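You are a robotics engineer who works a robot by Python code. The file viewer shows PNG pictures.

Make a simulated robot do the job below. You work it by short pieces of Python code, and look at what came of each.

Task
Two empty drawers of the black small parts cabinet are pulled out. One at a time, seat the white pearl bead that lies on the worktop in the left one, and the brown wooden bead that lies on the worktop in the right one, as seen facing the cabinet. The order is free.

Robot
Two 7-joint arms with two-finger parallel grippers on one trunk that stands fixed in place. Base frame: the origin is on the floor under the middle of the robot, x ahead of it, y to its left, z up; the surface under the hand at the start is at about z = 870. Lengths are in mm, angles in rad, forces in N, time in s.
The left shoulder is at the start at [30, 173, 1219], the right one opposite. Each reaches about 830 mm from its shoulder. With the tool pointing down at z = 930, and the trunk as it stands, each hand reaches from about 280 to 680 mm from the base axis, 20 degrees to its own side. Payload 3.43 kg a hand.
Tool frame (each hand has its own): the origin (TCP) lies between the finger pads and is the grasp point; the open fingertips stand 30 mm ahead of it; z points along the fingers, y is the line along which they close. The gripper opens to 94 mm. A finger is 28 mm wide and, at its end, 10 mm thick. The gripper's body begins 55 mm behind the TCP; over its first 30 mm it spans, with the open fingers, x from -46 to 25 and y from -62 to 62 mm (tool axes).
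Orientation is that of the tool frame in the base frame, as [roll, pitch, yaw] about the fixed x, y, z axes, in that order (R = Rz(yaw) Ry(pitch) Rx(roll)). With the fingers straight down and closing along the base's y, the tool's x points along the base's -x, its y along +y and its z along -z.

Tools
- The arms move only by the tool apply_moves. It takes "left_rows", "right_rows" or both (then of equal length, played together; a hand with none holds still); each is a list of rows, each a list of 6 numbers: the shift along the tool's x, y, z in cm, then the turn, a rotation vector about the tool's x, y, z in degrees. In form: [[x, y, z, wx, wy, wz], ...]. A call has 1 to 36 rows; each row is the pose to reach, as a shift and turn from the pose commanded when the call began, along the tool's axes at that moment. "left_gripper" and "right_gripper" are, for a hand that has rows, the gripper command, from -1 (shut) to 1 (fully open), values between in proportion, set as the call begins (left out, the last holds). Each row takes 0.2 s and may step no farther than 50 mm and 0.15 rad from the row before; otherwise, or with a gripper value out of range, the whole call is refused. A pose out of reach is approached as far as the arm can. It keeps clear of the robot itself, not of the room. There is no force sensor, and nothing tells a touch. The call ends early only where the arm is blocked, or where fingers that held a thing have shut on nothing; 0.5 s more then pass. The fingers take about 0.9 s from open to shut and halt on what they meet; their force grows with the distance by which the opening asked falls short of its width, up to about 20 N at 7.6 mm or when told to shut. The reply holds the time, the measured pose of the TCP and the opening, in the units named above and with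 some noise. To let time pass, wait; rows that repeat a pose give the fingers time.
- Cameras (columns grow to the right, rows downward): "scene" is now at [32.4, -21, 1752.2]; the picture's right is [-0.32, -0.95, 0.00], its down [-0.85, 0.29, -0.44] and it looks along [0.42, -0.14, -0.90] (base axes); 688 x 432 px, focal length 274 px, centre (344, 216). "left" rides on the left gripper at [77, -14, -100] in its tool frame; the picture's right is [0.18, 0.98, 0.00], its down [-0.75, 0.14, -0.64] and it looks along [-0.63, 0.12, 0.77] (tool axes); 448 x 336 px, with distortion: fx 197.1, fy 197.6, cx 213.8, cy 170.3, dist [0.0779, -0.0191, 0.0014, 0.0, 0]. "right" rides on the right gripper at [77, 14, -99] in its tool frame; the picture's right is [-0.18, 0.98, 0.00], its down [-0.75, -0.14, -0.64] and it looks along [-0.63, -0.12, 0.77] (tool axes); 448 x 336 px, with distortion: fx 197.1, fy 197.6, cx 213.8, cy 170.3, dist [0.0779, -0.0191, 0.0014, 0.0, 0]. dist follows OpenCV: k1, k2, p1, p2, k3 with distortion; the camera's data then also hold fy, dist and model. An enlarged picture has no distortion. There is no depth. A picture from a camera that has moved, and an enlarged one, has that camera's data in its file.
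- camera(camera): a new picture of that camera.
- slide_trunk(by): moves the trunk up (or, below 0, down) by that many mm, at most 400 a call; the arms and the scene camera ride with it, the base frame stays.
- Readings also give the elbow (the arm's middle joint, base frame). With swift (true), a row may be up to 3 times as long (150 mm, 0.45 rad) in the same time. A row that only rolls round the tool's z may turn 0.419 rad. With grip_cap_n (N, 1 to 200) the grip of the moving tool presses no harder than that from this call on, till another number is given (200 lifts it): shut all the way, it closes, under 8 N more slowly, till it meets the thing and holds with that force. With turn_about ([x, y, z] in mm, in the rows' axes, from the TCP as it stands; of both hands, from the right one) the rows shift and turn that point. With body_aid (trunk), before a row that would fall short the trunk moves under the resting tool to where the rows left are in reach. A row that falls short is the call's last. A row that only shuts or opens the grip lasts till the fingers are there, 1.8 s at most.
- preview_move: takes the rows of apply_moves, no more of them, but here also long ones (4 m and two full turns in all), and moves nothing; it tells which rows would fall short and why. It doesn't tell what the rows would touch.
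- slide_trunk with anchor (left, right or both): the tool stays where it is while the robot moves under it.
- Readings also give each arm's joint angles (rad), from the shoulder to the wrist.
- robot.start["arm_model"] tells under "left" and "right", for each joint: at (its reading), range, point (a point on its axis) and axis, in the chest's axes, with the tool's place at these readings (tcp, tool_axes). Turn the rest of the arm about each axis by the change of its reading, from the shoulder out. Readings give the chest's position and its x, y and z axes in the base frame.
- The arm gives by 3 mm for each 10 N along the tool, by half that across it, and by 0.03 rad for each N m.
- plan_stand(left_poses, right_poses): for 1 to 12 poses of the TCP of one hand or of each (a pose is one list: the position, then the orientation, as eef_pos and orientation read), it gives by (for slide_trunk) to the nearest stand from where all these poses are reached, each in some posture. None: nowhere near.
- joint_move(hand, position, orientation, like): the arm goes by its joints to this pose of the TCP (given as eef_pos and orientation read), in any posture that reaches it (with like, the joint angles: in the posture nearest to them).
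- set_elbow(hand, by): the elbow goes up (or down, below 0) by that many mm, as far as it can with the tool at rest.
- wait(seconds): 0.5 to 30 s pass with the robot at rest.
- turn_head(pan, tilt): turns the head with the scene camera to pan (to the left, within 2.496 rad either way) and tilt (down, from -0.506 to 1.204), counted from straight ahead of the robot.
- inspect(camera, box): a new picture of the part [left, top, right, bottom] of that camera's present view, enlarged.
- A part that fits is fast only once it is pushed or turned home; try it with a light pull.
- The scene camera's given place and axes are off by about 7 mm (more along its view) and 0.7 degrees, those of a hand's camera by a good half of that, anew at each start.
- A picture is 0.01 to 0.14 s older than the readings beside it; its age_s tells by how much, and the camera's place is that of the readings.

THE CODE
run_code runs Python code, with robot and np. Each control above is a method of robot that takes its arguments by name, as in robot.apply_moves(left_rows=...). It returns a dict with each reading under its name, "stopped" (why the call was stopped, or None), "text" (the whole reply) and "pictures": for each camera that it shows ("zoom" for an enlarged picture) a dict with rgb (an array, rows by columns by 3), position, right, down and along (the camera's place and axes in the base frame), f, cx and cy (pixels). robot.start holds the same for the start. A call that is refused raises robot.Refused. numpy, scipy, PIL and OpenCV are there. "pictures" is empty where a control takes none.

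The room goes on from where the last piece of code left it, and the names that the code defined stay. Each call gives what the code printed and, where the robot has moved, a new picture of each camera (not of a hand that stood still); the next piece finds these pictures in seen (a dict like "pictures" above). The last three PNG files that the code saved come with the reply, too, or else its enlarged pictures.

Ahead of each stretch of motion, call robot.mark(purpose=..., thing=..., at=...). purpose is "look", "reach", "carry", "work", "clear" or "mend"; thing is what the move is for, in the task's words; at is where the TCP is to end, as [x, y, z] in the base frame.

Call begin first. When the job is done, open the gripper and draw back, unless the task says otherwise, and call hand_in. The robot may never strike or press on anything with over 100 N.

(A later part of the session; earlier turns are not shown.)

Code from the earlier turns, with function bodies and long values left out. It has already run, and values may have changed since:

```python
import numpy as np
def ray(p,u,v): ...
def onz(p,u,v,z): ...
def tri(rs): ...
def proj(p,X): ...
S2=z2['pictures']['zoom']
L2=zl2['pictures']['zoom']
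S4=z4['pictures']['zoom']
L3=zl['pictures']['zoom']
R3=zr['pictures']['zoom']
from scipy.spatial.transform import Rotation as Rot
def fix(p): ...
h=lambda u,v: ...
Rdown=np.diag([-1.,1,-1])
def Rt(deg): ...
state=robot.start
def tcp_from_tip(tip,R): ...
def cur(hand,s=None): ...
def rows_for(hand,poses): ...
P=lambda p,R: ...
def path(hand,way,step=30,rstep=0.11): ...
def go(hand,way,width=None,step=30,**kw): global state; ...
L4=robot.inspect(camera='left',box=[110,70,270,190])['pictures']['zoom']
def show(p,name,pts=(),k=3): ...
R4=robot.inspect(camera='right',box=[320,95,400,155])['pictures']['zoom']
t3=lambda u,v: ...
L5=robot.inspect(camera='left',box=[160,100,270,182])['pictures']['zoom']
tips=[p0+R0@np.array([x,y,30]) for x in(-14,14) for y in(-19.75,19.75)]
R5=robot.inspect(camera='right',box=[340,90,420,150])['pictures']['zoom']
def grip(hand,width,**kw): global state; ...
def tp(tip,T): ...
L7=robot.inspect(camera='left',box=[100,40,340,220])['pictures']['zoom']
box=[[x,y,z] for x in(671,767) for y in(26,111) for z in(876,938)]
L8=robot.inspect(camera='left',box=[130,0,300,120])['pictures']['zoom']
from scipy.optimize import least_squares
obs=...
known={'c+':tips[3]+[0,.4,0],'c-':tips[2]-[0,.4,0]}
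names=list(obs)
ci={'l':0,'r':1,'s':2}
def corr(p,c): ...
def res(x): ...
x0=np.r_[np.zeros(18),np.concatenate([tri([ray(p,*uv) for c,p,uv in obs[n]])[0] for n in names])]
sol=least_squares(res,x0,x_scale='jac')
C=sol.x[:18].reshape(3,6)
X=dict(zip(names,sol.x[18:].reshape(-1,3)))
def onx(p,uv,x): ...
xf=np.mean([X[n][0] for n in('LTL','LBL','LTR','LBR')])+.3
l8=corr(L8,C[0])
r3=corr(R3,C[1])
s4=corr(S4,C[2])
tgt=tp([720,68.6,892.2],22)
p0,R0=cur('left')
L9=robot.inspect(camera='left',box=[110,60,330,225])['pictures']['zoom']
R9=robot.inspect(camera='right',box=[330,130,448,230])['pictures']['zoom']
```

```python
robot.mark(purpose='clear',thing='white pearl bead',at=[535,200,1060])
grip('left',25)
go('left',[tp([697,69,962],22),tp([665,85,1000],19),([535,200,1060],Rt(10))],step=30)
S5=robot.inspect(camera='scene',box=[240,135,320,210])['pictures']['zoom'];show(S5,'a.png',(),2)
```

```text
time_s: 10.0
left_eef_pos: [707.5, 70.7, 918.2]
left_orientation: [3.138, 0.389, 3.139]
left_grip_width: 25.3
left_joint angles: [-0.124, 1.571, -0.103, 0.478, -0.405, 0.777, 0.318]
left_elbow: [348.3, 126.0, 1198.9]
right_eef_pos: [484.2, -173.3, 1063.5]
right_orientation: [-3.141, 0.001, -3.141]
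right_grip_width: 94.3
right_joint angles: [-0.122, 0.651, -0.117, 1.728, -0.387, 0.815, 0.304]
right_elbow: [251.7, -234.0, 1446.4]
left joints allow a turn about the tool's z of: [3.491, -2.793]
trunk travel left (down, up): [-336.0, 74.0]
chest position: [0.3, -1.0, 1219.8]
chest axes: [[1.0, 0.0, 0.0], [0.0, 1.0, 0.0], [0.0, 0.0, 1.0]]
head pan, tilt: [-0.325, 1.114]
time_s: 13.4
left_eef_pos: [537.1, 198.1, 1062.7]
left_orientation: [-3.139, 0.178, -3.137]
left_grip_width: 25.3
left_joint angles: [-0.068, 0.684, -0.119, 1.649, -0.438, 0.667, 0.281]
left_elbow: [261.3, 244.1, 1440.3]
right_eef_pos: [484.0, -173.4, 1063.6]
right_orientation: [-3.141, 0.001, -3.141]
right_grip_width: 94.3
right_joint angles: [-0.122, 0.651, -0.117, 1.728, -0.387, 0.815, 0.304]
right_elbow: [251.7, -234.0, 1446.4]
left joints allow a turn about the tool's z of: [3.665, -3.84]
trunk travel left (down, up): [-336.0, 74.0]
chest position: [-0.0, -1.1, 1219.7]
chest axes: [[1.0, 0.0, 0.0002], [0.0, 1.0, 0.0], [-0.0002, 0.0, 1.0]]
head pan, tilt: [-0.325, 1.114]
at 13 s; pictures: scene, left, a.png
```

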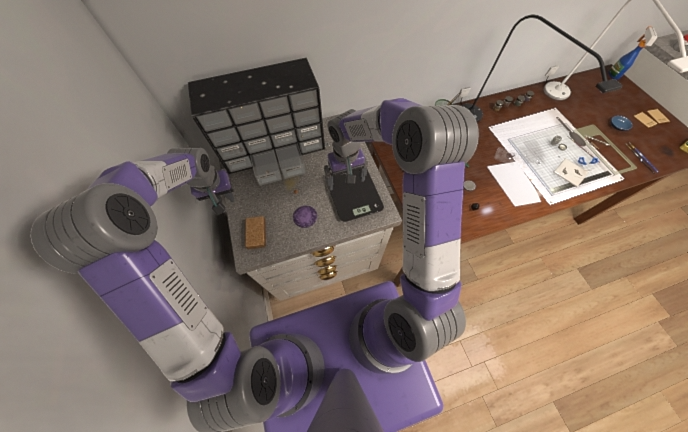

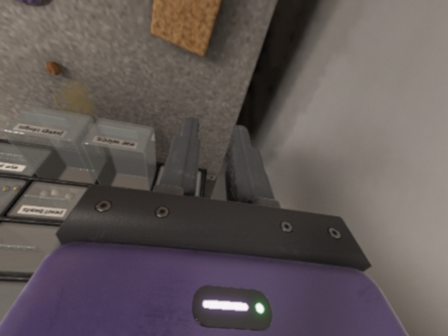

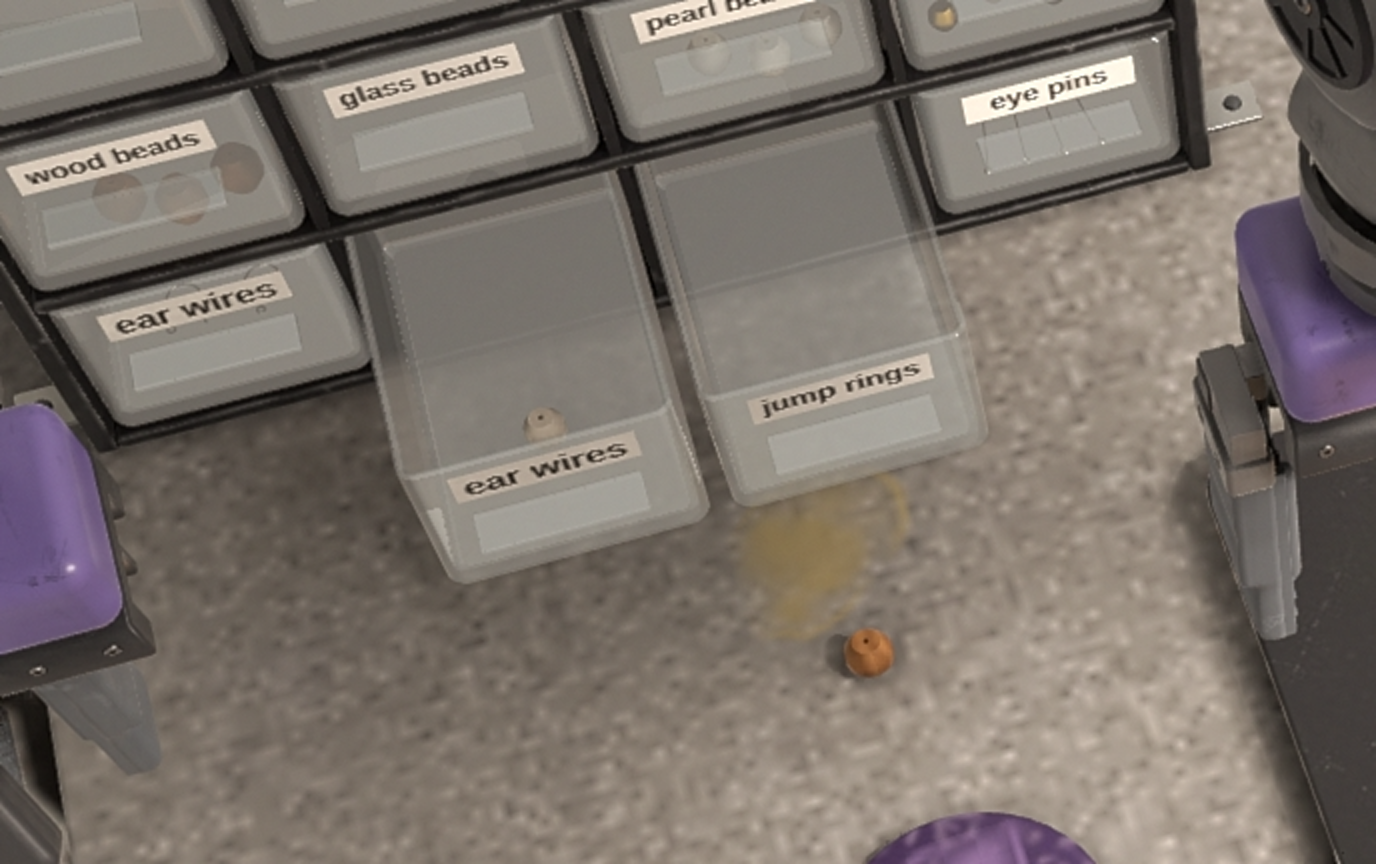

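```python
print(robot.preview_move(right_rows=rows_for('right',[([605,-12.4,902],Rdown),tp([700,-27.7,962],27),tp([722,-27.7,893.5],26)]))['text'])
robot.mark(purpose='reach',thing='brown wooden bead',at=[605,-12.4,902])
go('right',[([585,-35,985],Rdown),([605,-12.4,930],Rdown),([605,-12.4,902.5],Rdown)],width=40,step=32)
p0,R0=cur('right');w=state['right_grip_width']/2
tipsr=[p0+R0@np.array([x,y,30]) for x in(-14,14) for y in(-w,w)]
R10=robot.inspect(camera='right',box=[160,100,270,182])['pictures']['zoom'];show(corr(R10,C[1]),'a.png',[X['Bh']]+tipsr)
L10=robot.inspect(camera='left',box=[10,35,100,105])['pictures']['zoom'];show(corr(L10,C[0]),'b.png',[X['Bh']]+tipsr)
```

```text
every row is in reach
time_s: 16.1
left_eef_pos: [536.7, 198.3, 1062.5]
left_orientation: [-3.141, 0.177, -3.137]
left_grip_width: 25.3
left_joint angles: [-0.068, 0.682, -0.12, 1.651, -0.438, 0.667, 0.281]
left_elbow: [261.3, 244.1, 1440.3]
right_eef_pos: [604.7, -12.5, 900.6]
right_orientation: [-3.141, -0.001, -3.141]
right_grip_width: 40.3
right_joint angles: [-0.215, 1.513, -0.068, 0.682, -0.318, 1.045, 0.384]
right_elbow: [350.0, -105.1, 1228.0]
right joints allow a turn about the tool's z of: [2.793, -3.491]
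trunk travel left (down, up): [-336.0, 74.0]
chest position: [0.3, -0.9, 1219.7]
chest axes: [[1.0, 0.0, 0.0], [0.0, 1.0, 0.0], [0.0, 0.0, 1.0]]
head pan, tilt: [-0.325, 1.114]
at 16 s; pictures: scene, right, a.png, b.png
```

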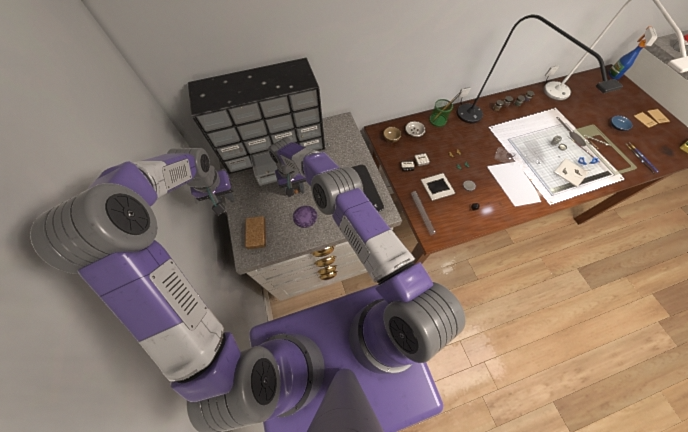

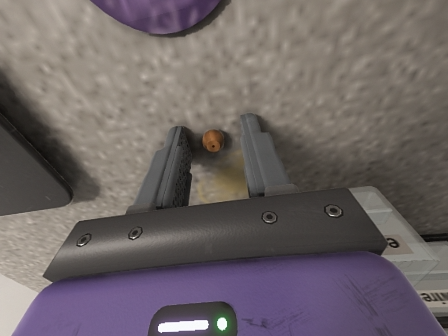

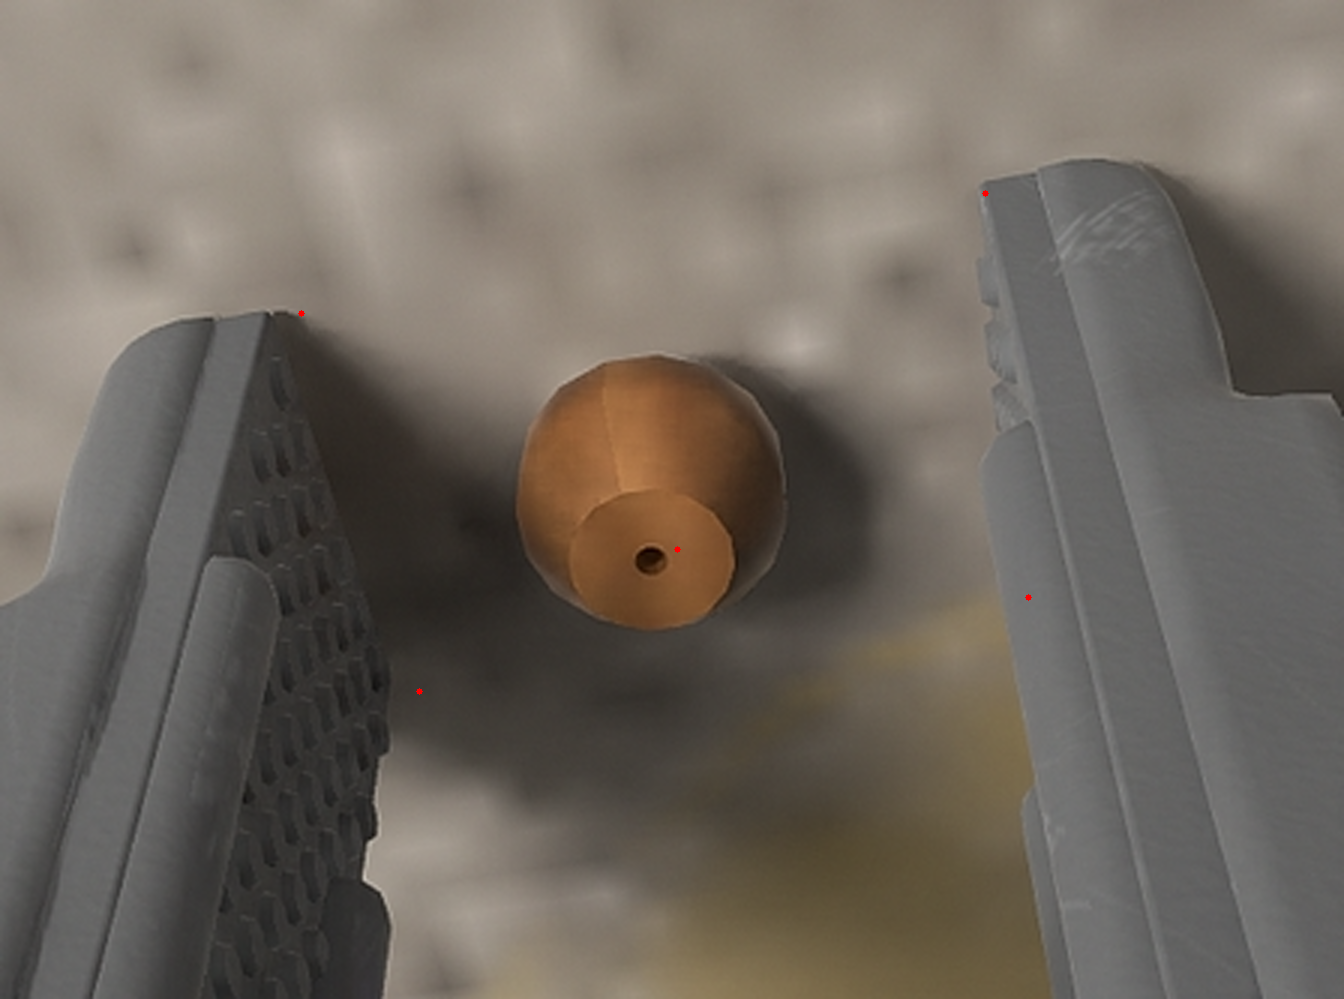

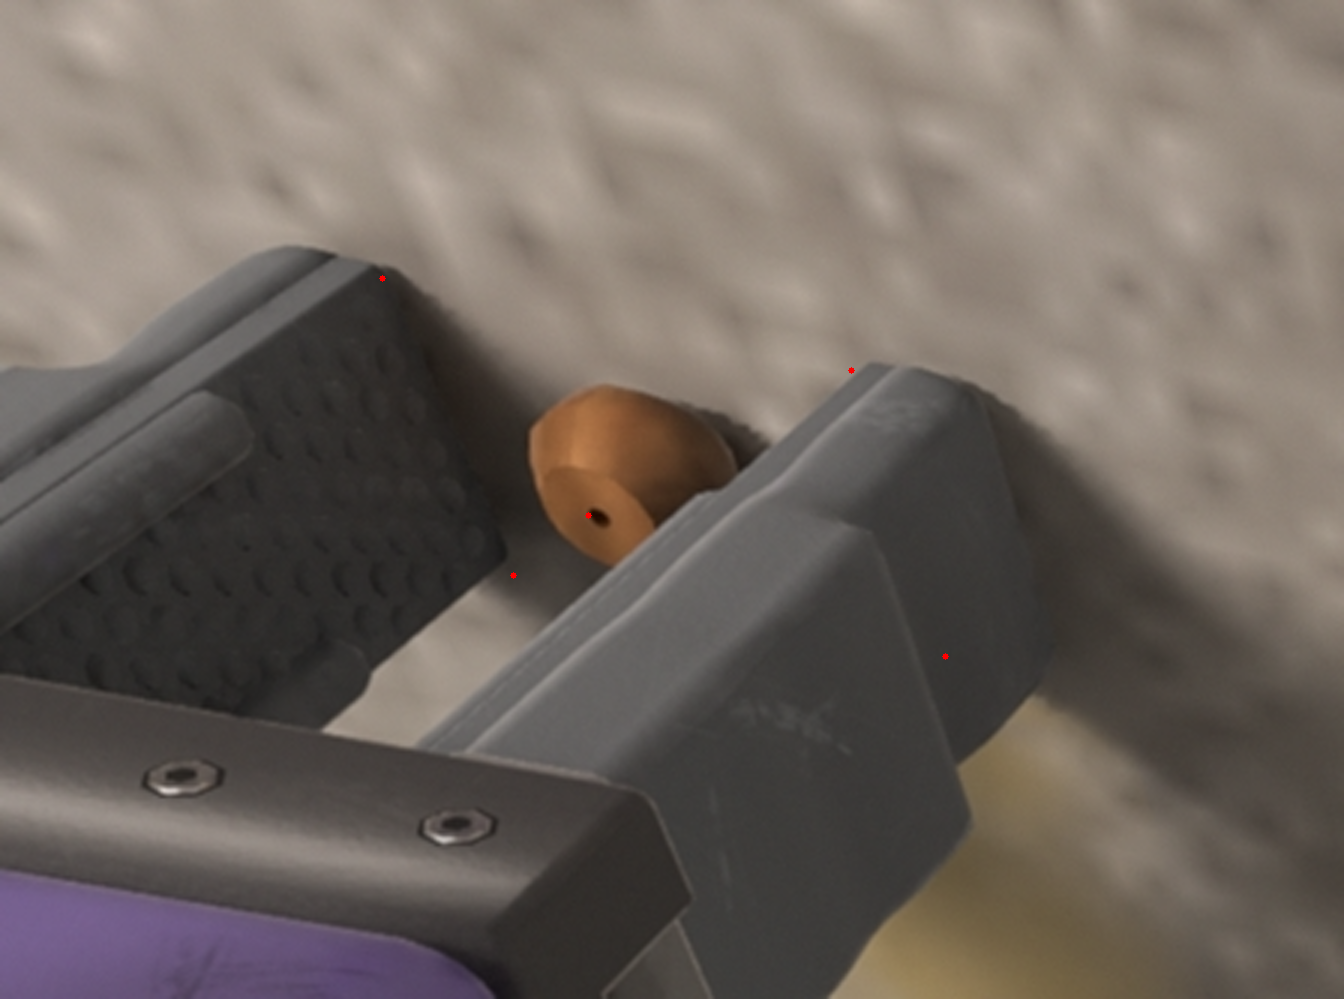

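```python
grip('right',0,grip_cap_n=10)
if 12<state['right_grip_width']<18:
    tgt=tp([721,-27.7,894],25)
    way=[tp([606,-13,915],3),tp([635,-20,968],16),tp([697,-27.7,962],25),tp([712,-27.7,918],25),tgt]
    pv=robot.preview_move(right_rows=rows_for('right',path('right',way,24)))['text'];print(pv)
    if pv.startswith('every'):
        robot.mark(purpose='carry',thing='brown wooden bead',at=list(tgt[0]))
        go('right',way,step=24)
        p0,R0=cur('right');print('corner',p0+R0@np.array([14,0,30]))
        R11=robot.inspect(camera='right',box=[110,60,330,225])['pictures']['zoom'];show(R11,'a.png',(),2)
        L11=robot.inspect(camera='left',box=[0,95,160,215])['pictures']['zoom'];show(L11,'b.png',(),2)
```

```text
time_s: 17.7
left_eef_pos: [536.7, 198.3, 1062.5]
left_orientation: [-3.141, 0.177, -3.137]
left_grip_width: 25.3
left_joint angles: [-0.068, 0.682, -0.12, 1.651, -0.438, 0.667, 0.281]
left_elbow: [261.3, 244.1, 1440.3]
right_eef_pos: [604.6, -12.7, 900.6]
right_orientation: [-3.141, -0.001, -3.141]
right_grip_width: 15.0
right_joint angles: [-0.216, 1.511, -0.068, 0.686, -0.319, 1.044, 0.384]
right_elbow: [346.4, -104.2, 1225.1]
right joints allow a turn about the tool's z of: [2.793, -3.491]
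trunk travel left (down, up): [-336.0, 74.0]
chest position: [0.3, -1.0, 1219.7]
chest axes: [[1.0, 0.0, 0.0], [0.0, 1.0, 0.0], [0.0, 0.0, 1.0]]
head pan, tilt: [-0.325, 1.114]
every row is in reach
time_s: 20.9
left_eef_pos: [536.9, 198.4, 1062.3]
left_orientation: [-3.141, 0.177, -3.137]
left_grip_width: 25.3
left_joint angles: [-0.068, 0.684, -0.12, 1.651, -0.438, 0.667, 0.281]
left_elbow: [261.3, 244.1, 1440.3]
right_eef_pos: [707.6, -29.1, 922.1]
right_orientation: [3.139, 0.437, -3.141]
right_grip_width: 15.0
right_joint angles: [-0.199, 1.585, -0.147, 0.497, -0.401, 0.728, 0.407]
right_elbow: [346.3, -106.0, 1203.4]
right joints allow a turn about the tool's z of: [2.793, -3.491]
trunk travel left (down, up): [-336.0, 74.0]
chest position: [0.3, -1.0, 1219.7]
chest axes: [[1.0, 0.0, 0.0], [0.0, 1.0, 0.0], [0.0, 0.0, 1.0]]
head pan, tilt: [-0.325, 1.114]
corner [707.612 -29.022 888.994]
at 21 s; pictures: scene, right, a.png, b.png
```

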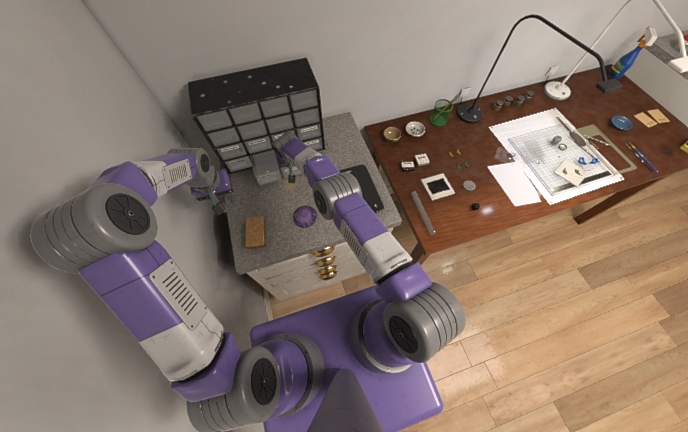

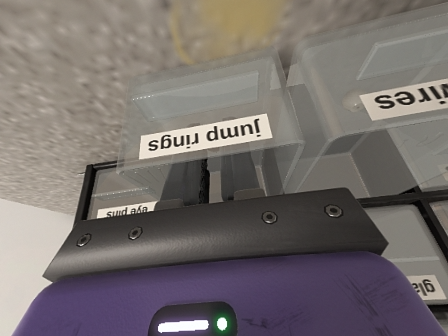

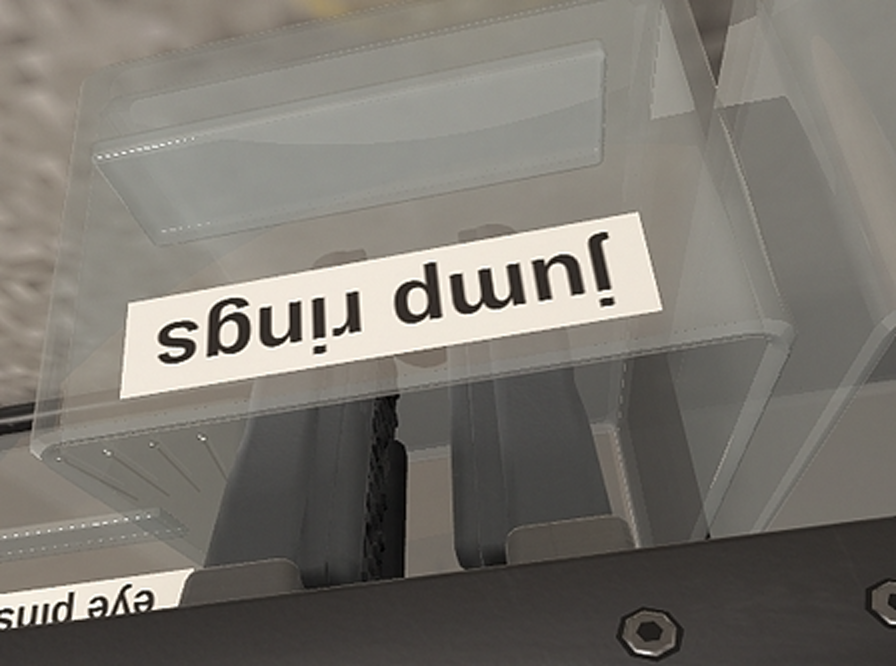

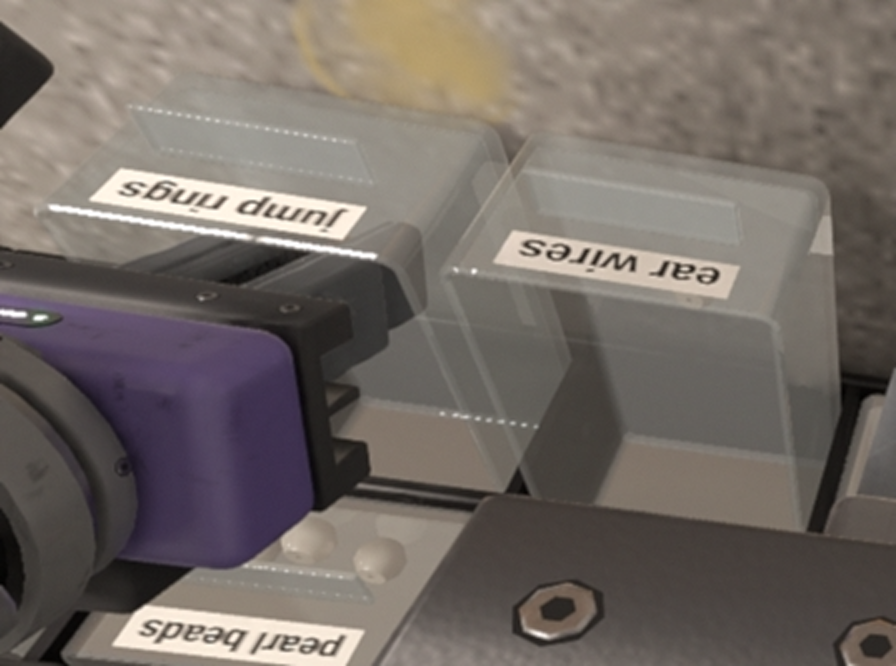

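```python
Wh2=tri([ray(corr(S5,C[2]),*h(541,417)),ray(corr(L11,C[0]),*h(694,299))]);print(Wh2,'floor',Wh2[0][2]-12.3)
p0,R0=cur('right');pe=p0+[0,0,-3.2]
robot.mark(purpose='carry',thing='brown wooden bead',at=list(pe))
go('right',[(pe,R0)])
robot.mark(purpose='clear',thing='brown wooden bead',at=[535,-160,1060])
grip('right',26)
go('right',[tp([697,-28,962],24),tp([665,-45,1000],20),([535,-160,1060],Rt(10))],step=30)
S6=robot.inspect(camera='scene',box=[240,135,320,210])['pictures']['zoom'];show(S6,'a.png',(),2)
S7=robot.inspect(camera='scene',box=[170,40,410,290])['pictures']['zoom'];show(S7,'b.png',(),2)
```

```text
(array([720.972,  70.257, 888.719]), [np.float64(0.04502684753431938), np.float64(0.045026847534296956)]) floor 876.4189713855874
time_s: 21.7
left_eef_pos: [536.8, 198.4, 1062.3]
left_orientation: [-3.141, 0.177, -3.137]
left_grip_width: 25.3
left_joint angles: [-0.068, 0.684, -0.12, 1.651, -0.438, 0.667, 0.281]
left_elbow: [261.3, 244.1, 1440.3]
right_eef_pos: [709.1, -29.4, 919.8]
right_orientation: [3.139, 0.437, -3.141]
right_grip_width: 15.0
right_joint angles: [-0.194, 1.609, -0.141, 0.457, -0.398, 0.742, 0.398]
right_elbow: [348.6, -101.9, 1192.6]
right joints allow a turn about the tool's z of: [2.793, -3.491]
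trunk travel left (down, up): [-336.0, 74.0]
chest position: [0.3, -1.0, 1219.7]
chest axes: [[1.0, 0.0, 0.0], [0.0, 1.0, 0.0], [0.0, 0.0, 1.0]]
head pan, tilt: [-0.325, 1.114]
time_s: 22.9
left_eef_pos: [536.9, 198.4, 1062.3]
left_orientation: [-3.141, 0.177, -3.137]
left_grip_width: 25.3
left_joint angles: [-0.068, 0.684, -0.12, 1.651, -0.438, 0.667, 0.281]
left_elbow: [261.3, 244.1, 1440.3]
right_eef_pos: [709.2, -29.6, 919.9]
right_orientation: [3.139, 0.437, -3.141]
right_grip_width: 26.1
right_joint angles: [-0.194, 1.607, -0.141, 0.457, -0.398, 0.742, 0.398]
right_elbow: [348.6, -101.9, 1192.6]
right joints allow a turn about the tool's z of: [2.793, -3.491]
trunk travel left (down, up): [-336.0, 74.0]
chest position: [0.3, -1.0, 1219.7]
chest axes: [[1.0, 0.0, 0.0], [0.0, 1.0, 0.0], [0.0, 0.0, 1.0]]
head pan, tilt: [-0.325, 1.114]
time_s: 26.3
left_eef_pos: [536.8, 198.3, 1062.3]
left_orientation: [-3.141, 0.177, -3.137]
left_grip_width: 25.3
left_joint angles: [-0.068, 0.684, -0.12, 1.651, -0.438, 0.667, 0.281]
left_elbow: [261.3, 244.1, 1440.3]
right_eef_pos: [532.5, -158.0, 1060.8]
right_orientation: [-3.136, 0.176, 3.14]
right_grip_width: 26.1
right_joint angles: [-0.173, 0.705, -0.154, 1.67, -0.436, 0.656, 0.367]
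right_elbow: [262.1, -216.6, 1441.1]
right joints allow a turn about the tool's z of: [3.665, -3.84]
trunk travel left (down, up): [-336.0, 74.0]
chest position: [0.2, -1.0, 1219.6]
chest axes: [[1.0, 0.0, 0.0001], [0.0, 1.0, 0.0], [-0.0001, 0.0, 1.0]]
head pan, tilt: [-0.325, 1.114]
at 26 s; pictures: scene, right, a.png, b.png
```

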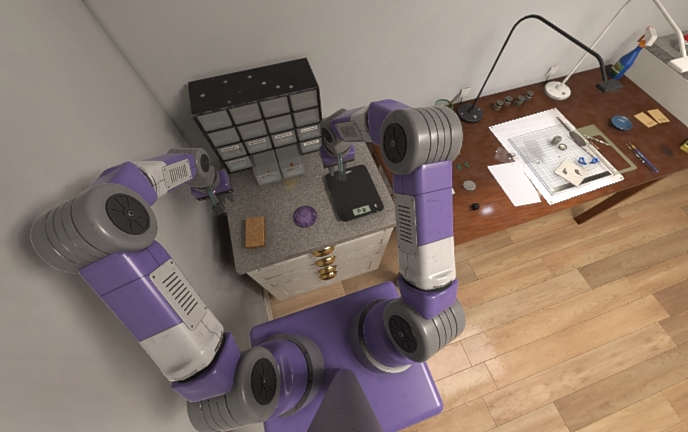

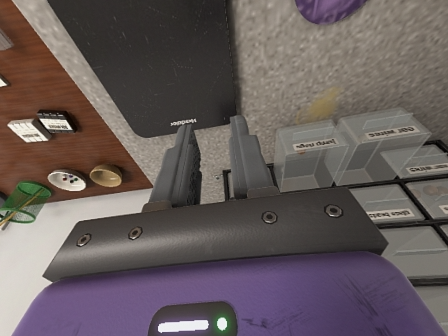

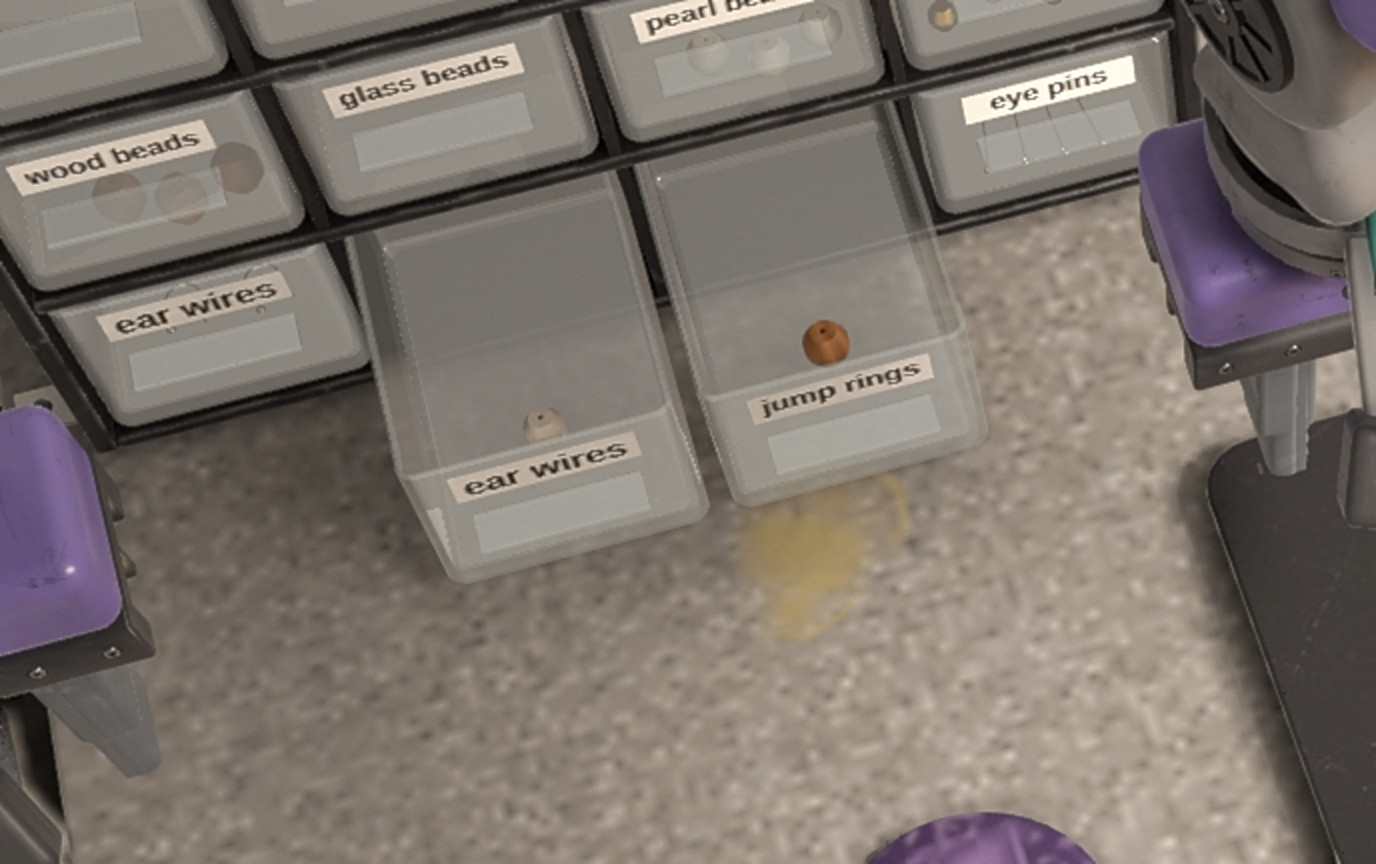

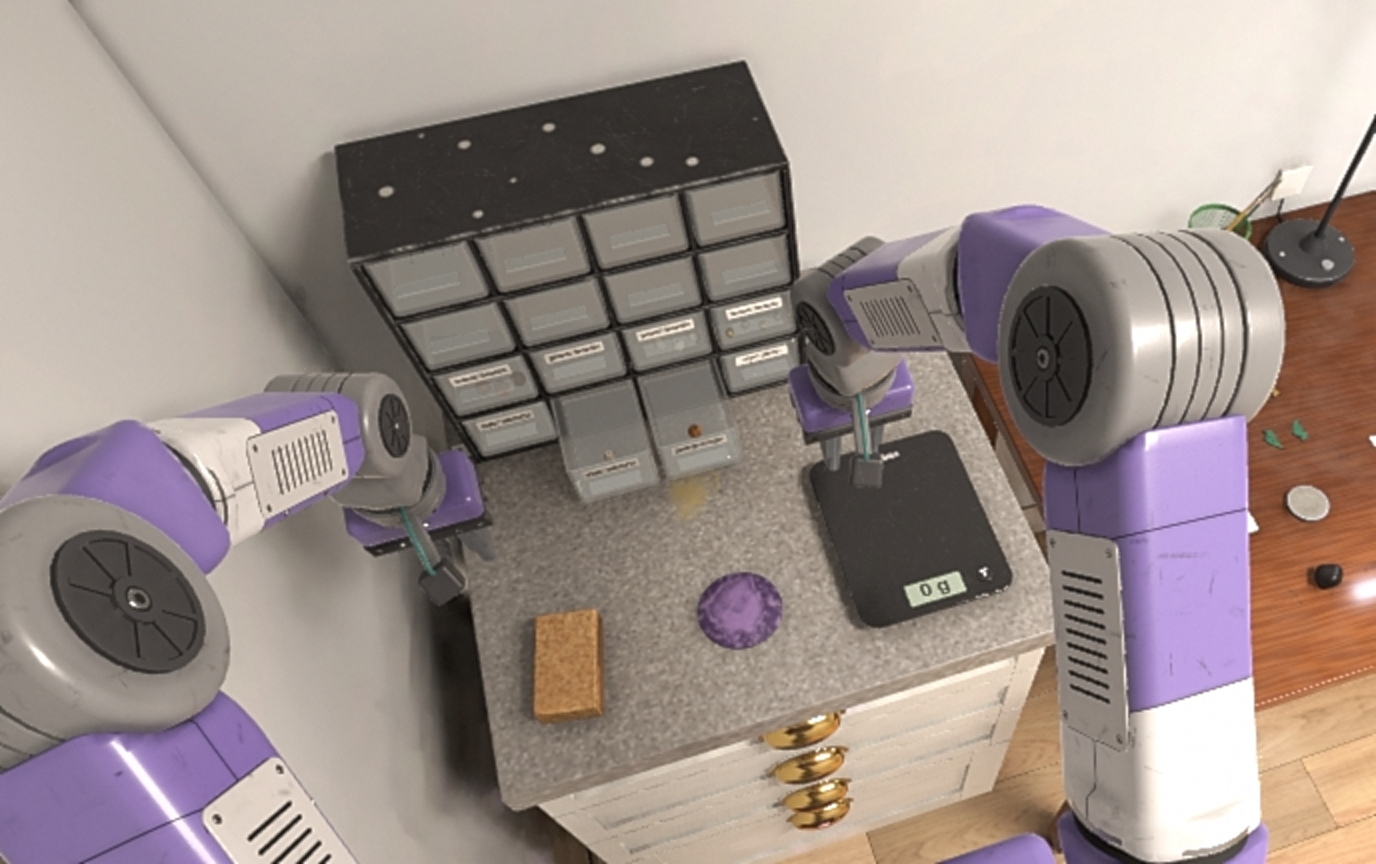

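```python
robot.mark(purpose='clear',thing='both beads',at=list(cur('right')[0]))
state=robot.apply_moves(left_rows=[[0]*6],right_rows=[[0]*6],left_gripper=1,right_gripper=1)
print(state['left_grip_width'],state['right_grip_width'],state['stopped'])
S8=corr(robot.inspect(camera='scene',box=[240,135,320,210])['pictures']['zoom'],C[2])
pw=onz(S8,*h(544,428),890.5);pb=onz(S8,*h(826,343),892);print(pw,pb)
show(S8,'a.png',(),2)
R12=corr(robot.inspect(camera='right',box=[265,100,440,200])['pictures']['zoom'],C[1]);show(R12,'b.png',[pw,pb])
L12=corr(robot.inspect(camera='left',box=[0,95,160,215])['pictures']['zoom'],C[0]);show(L12,'c.png',[pw,pb])
```

```text
93.5 93.8 None
[714.614  70.047 890.5  ] [717.664 -27.806 892.   ]
at 28 s; pictures: scene, right, left, a.png, b.png, c.png
```

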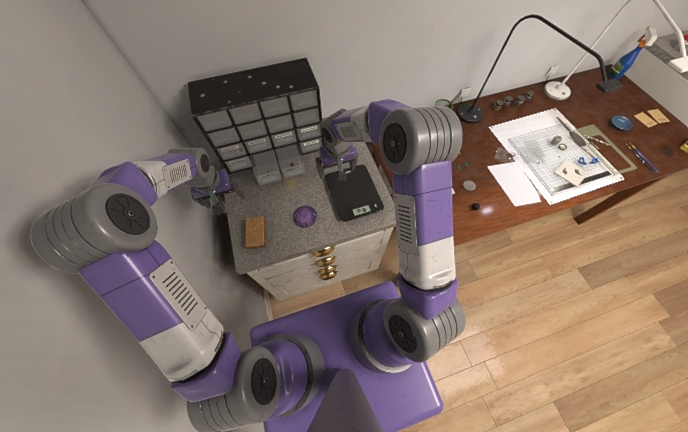

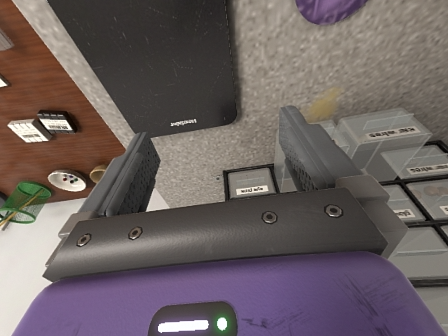

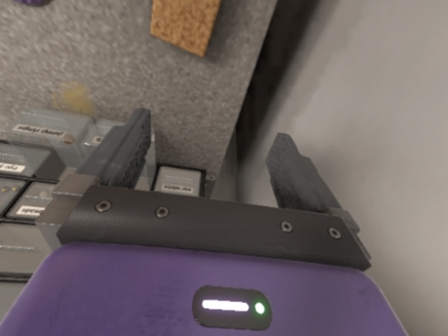

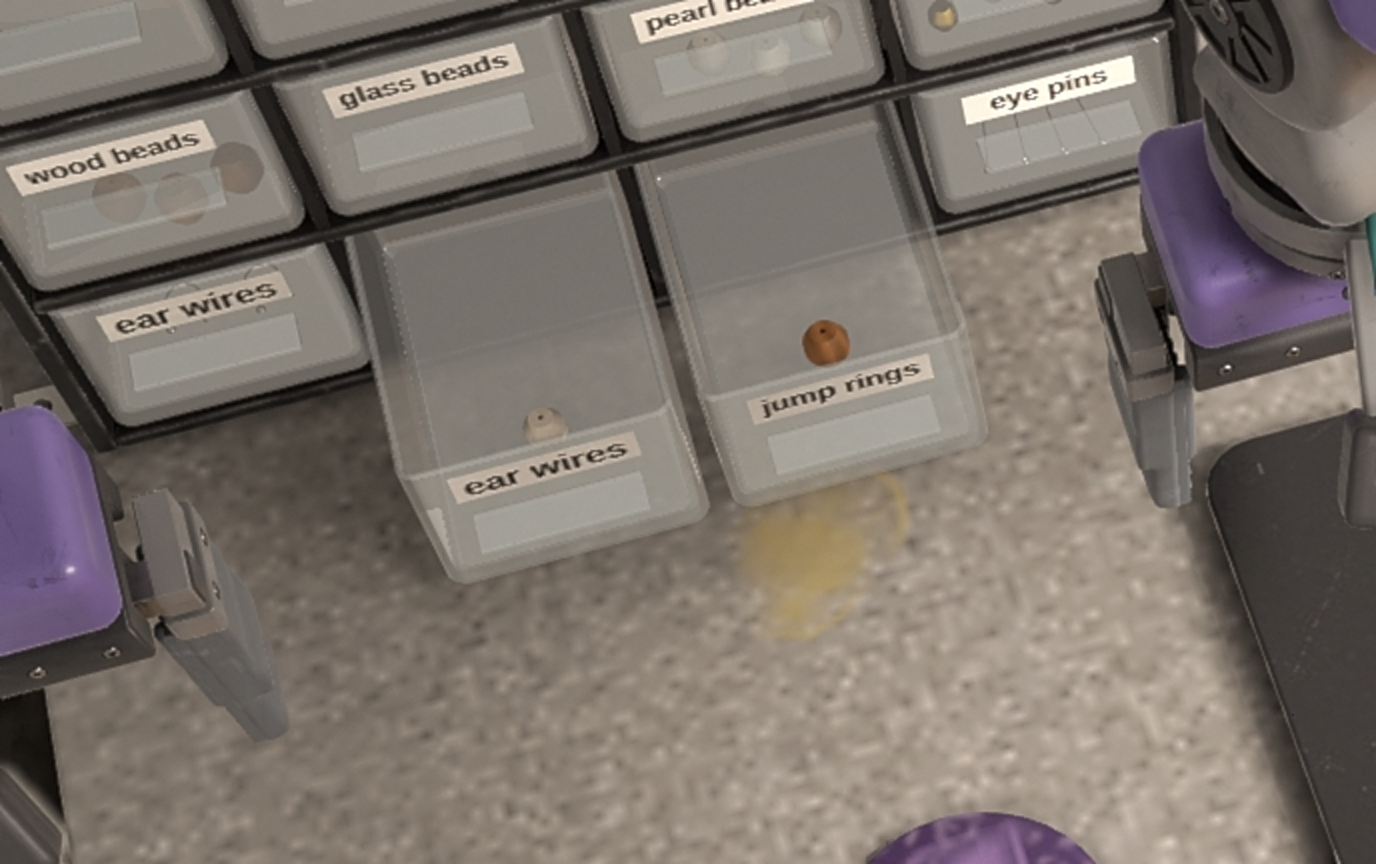

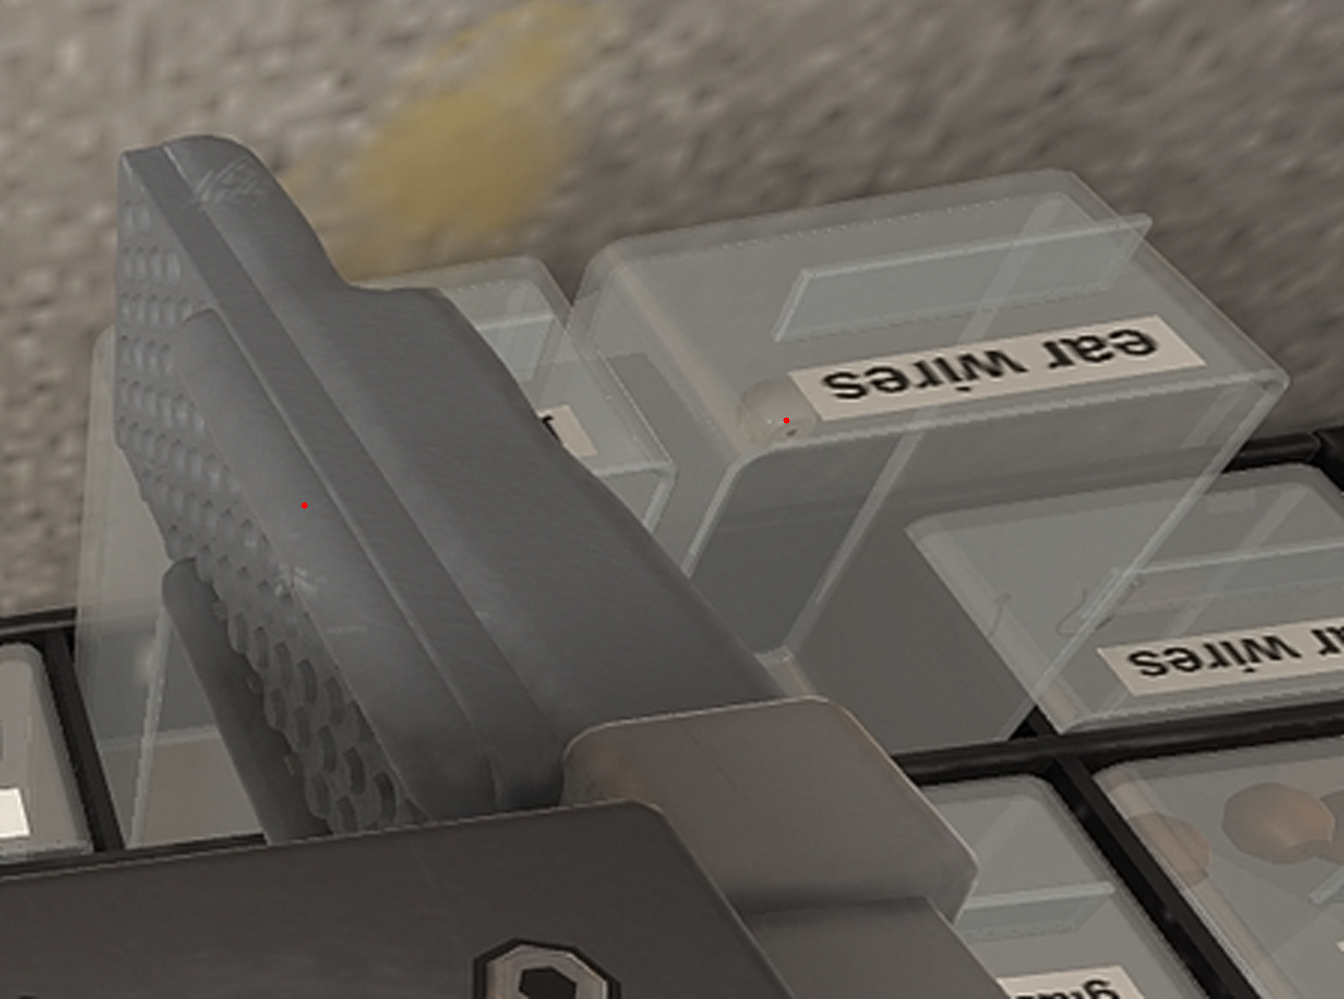

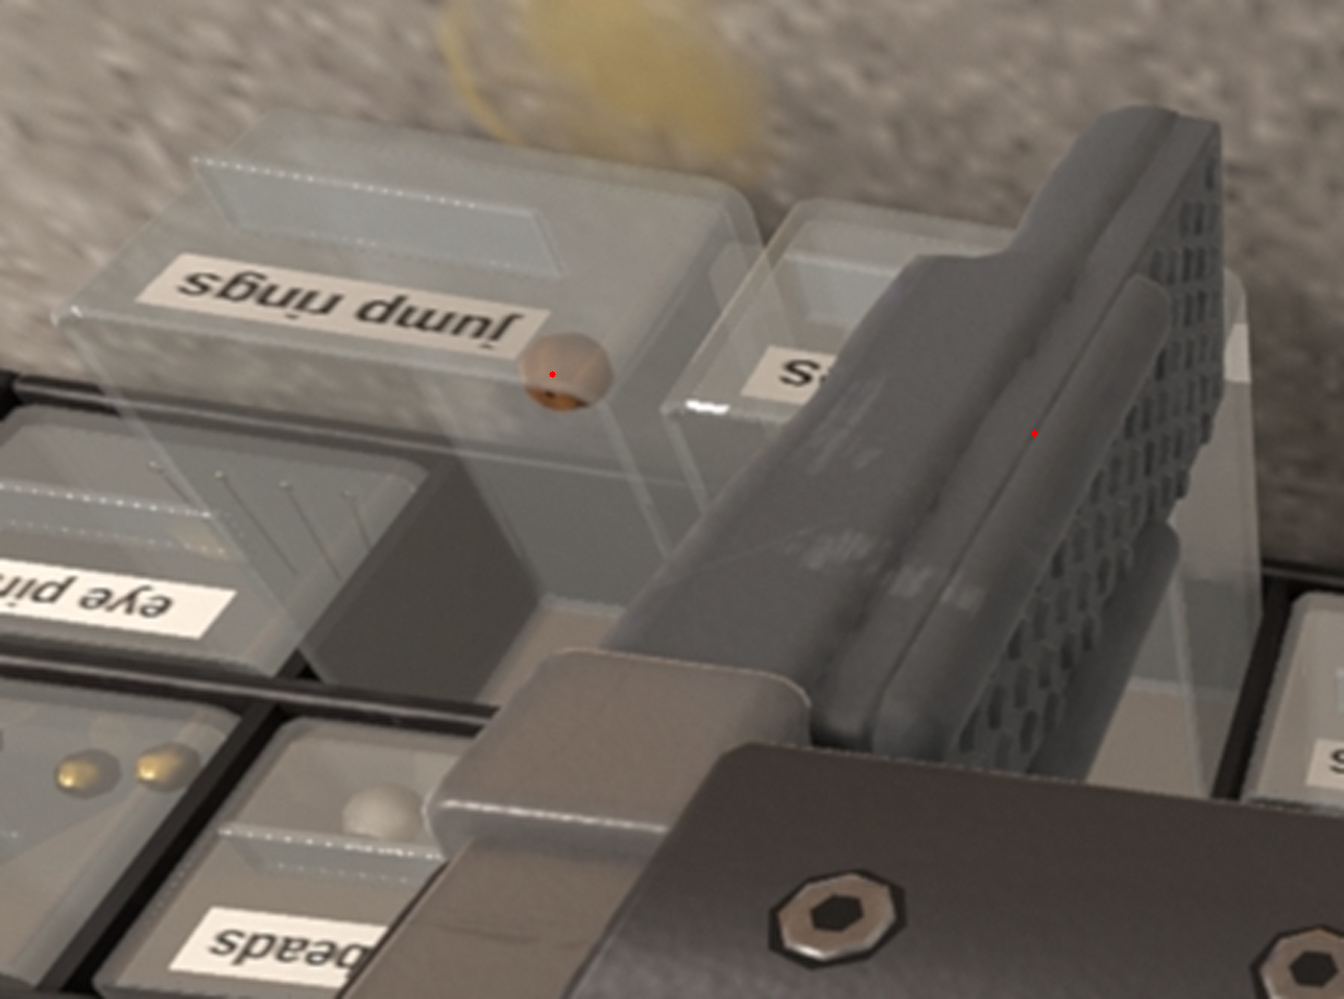

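Request:
hand_in()

```text
Handed in.
```

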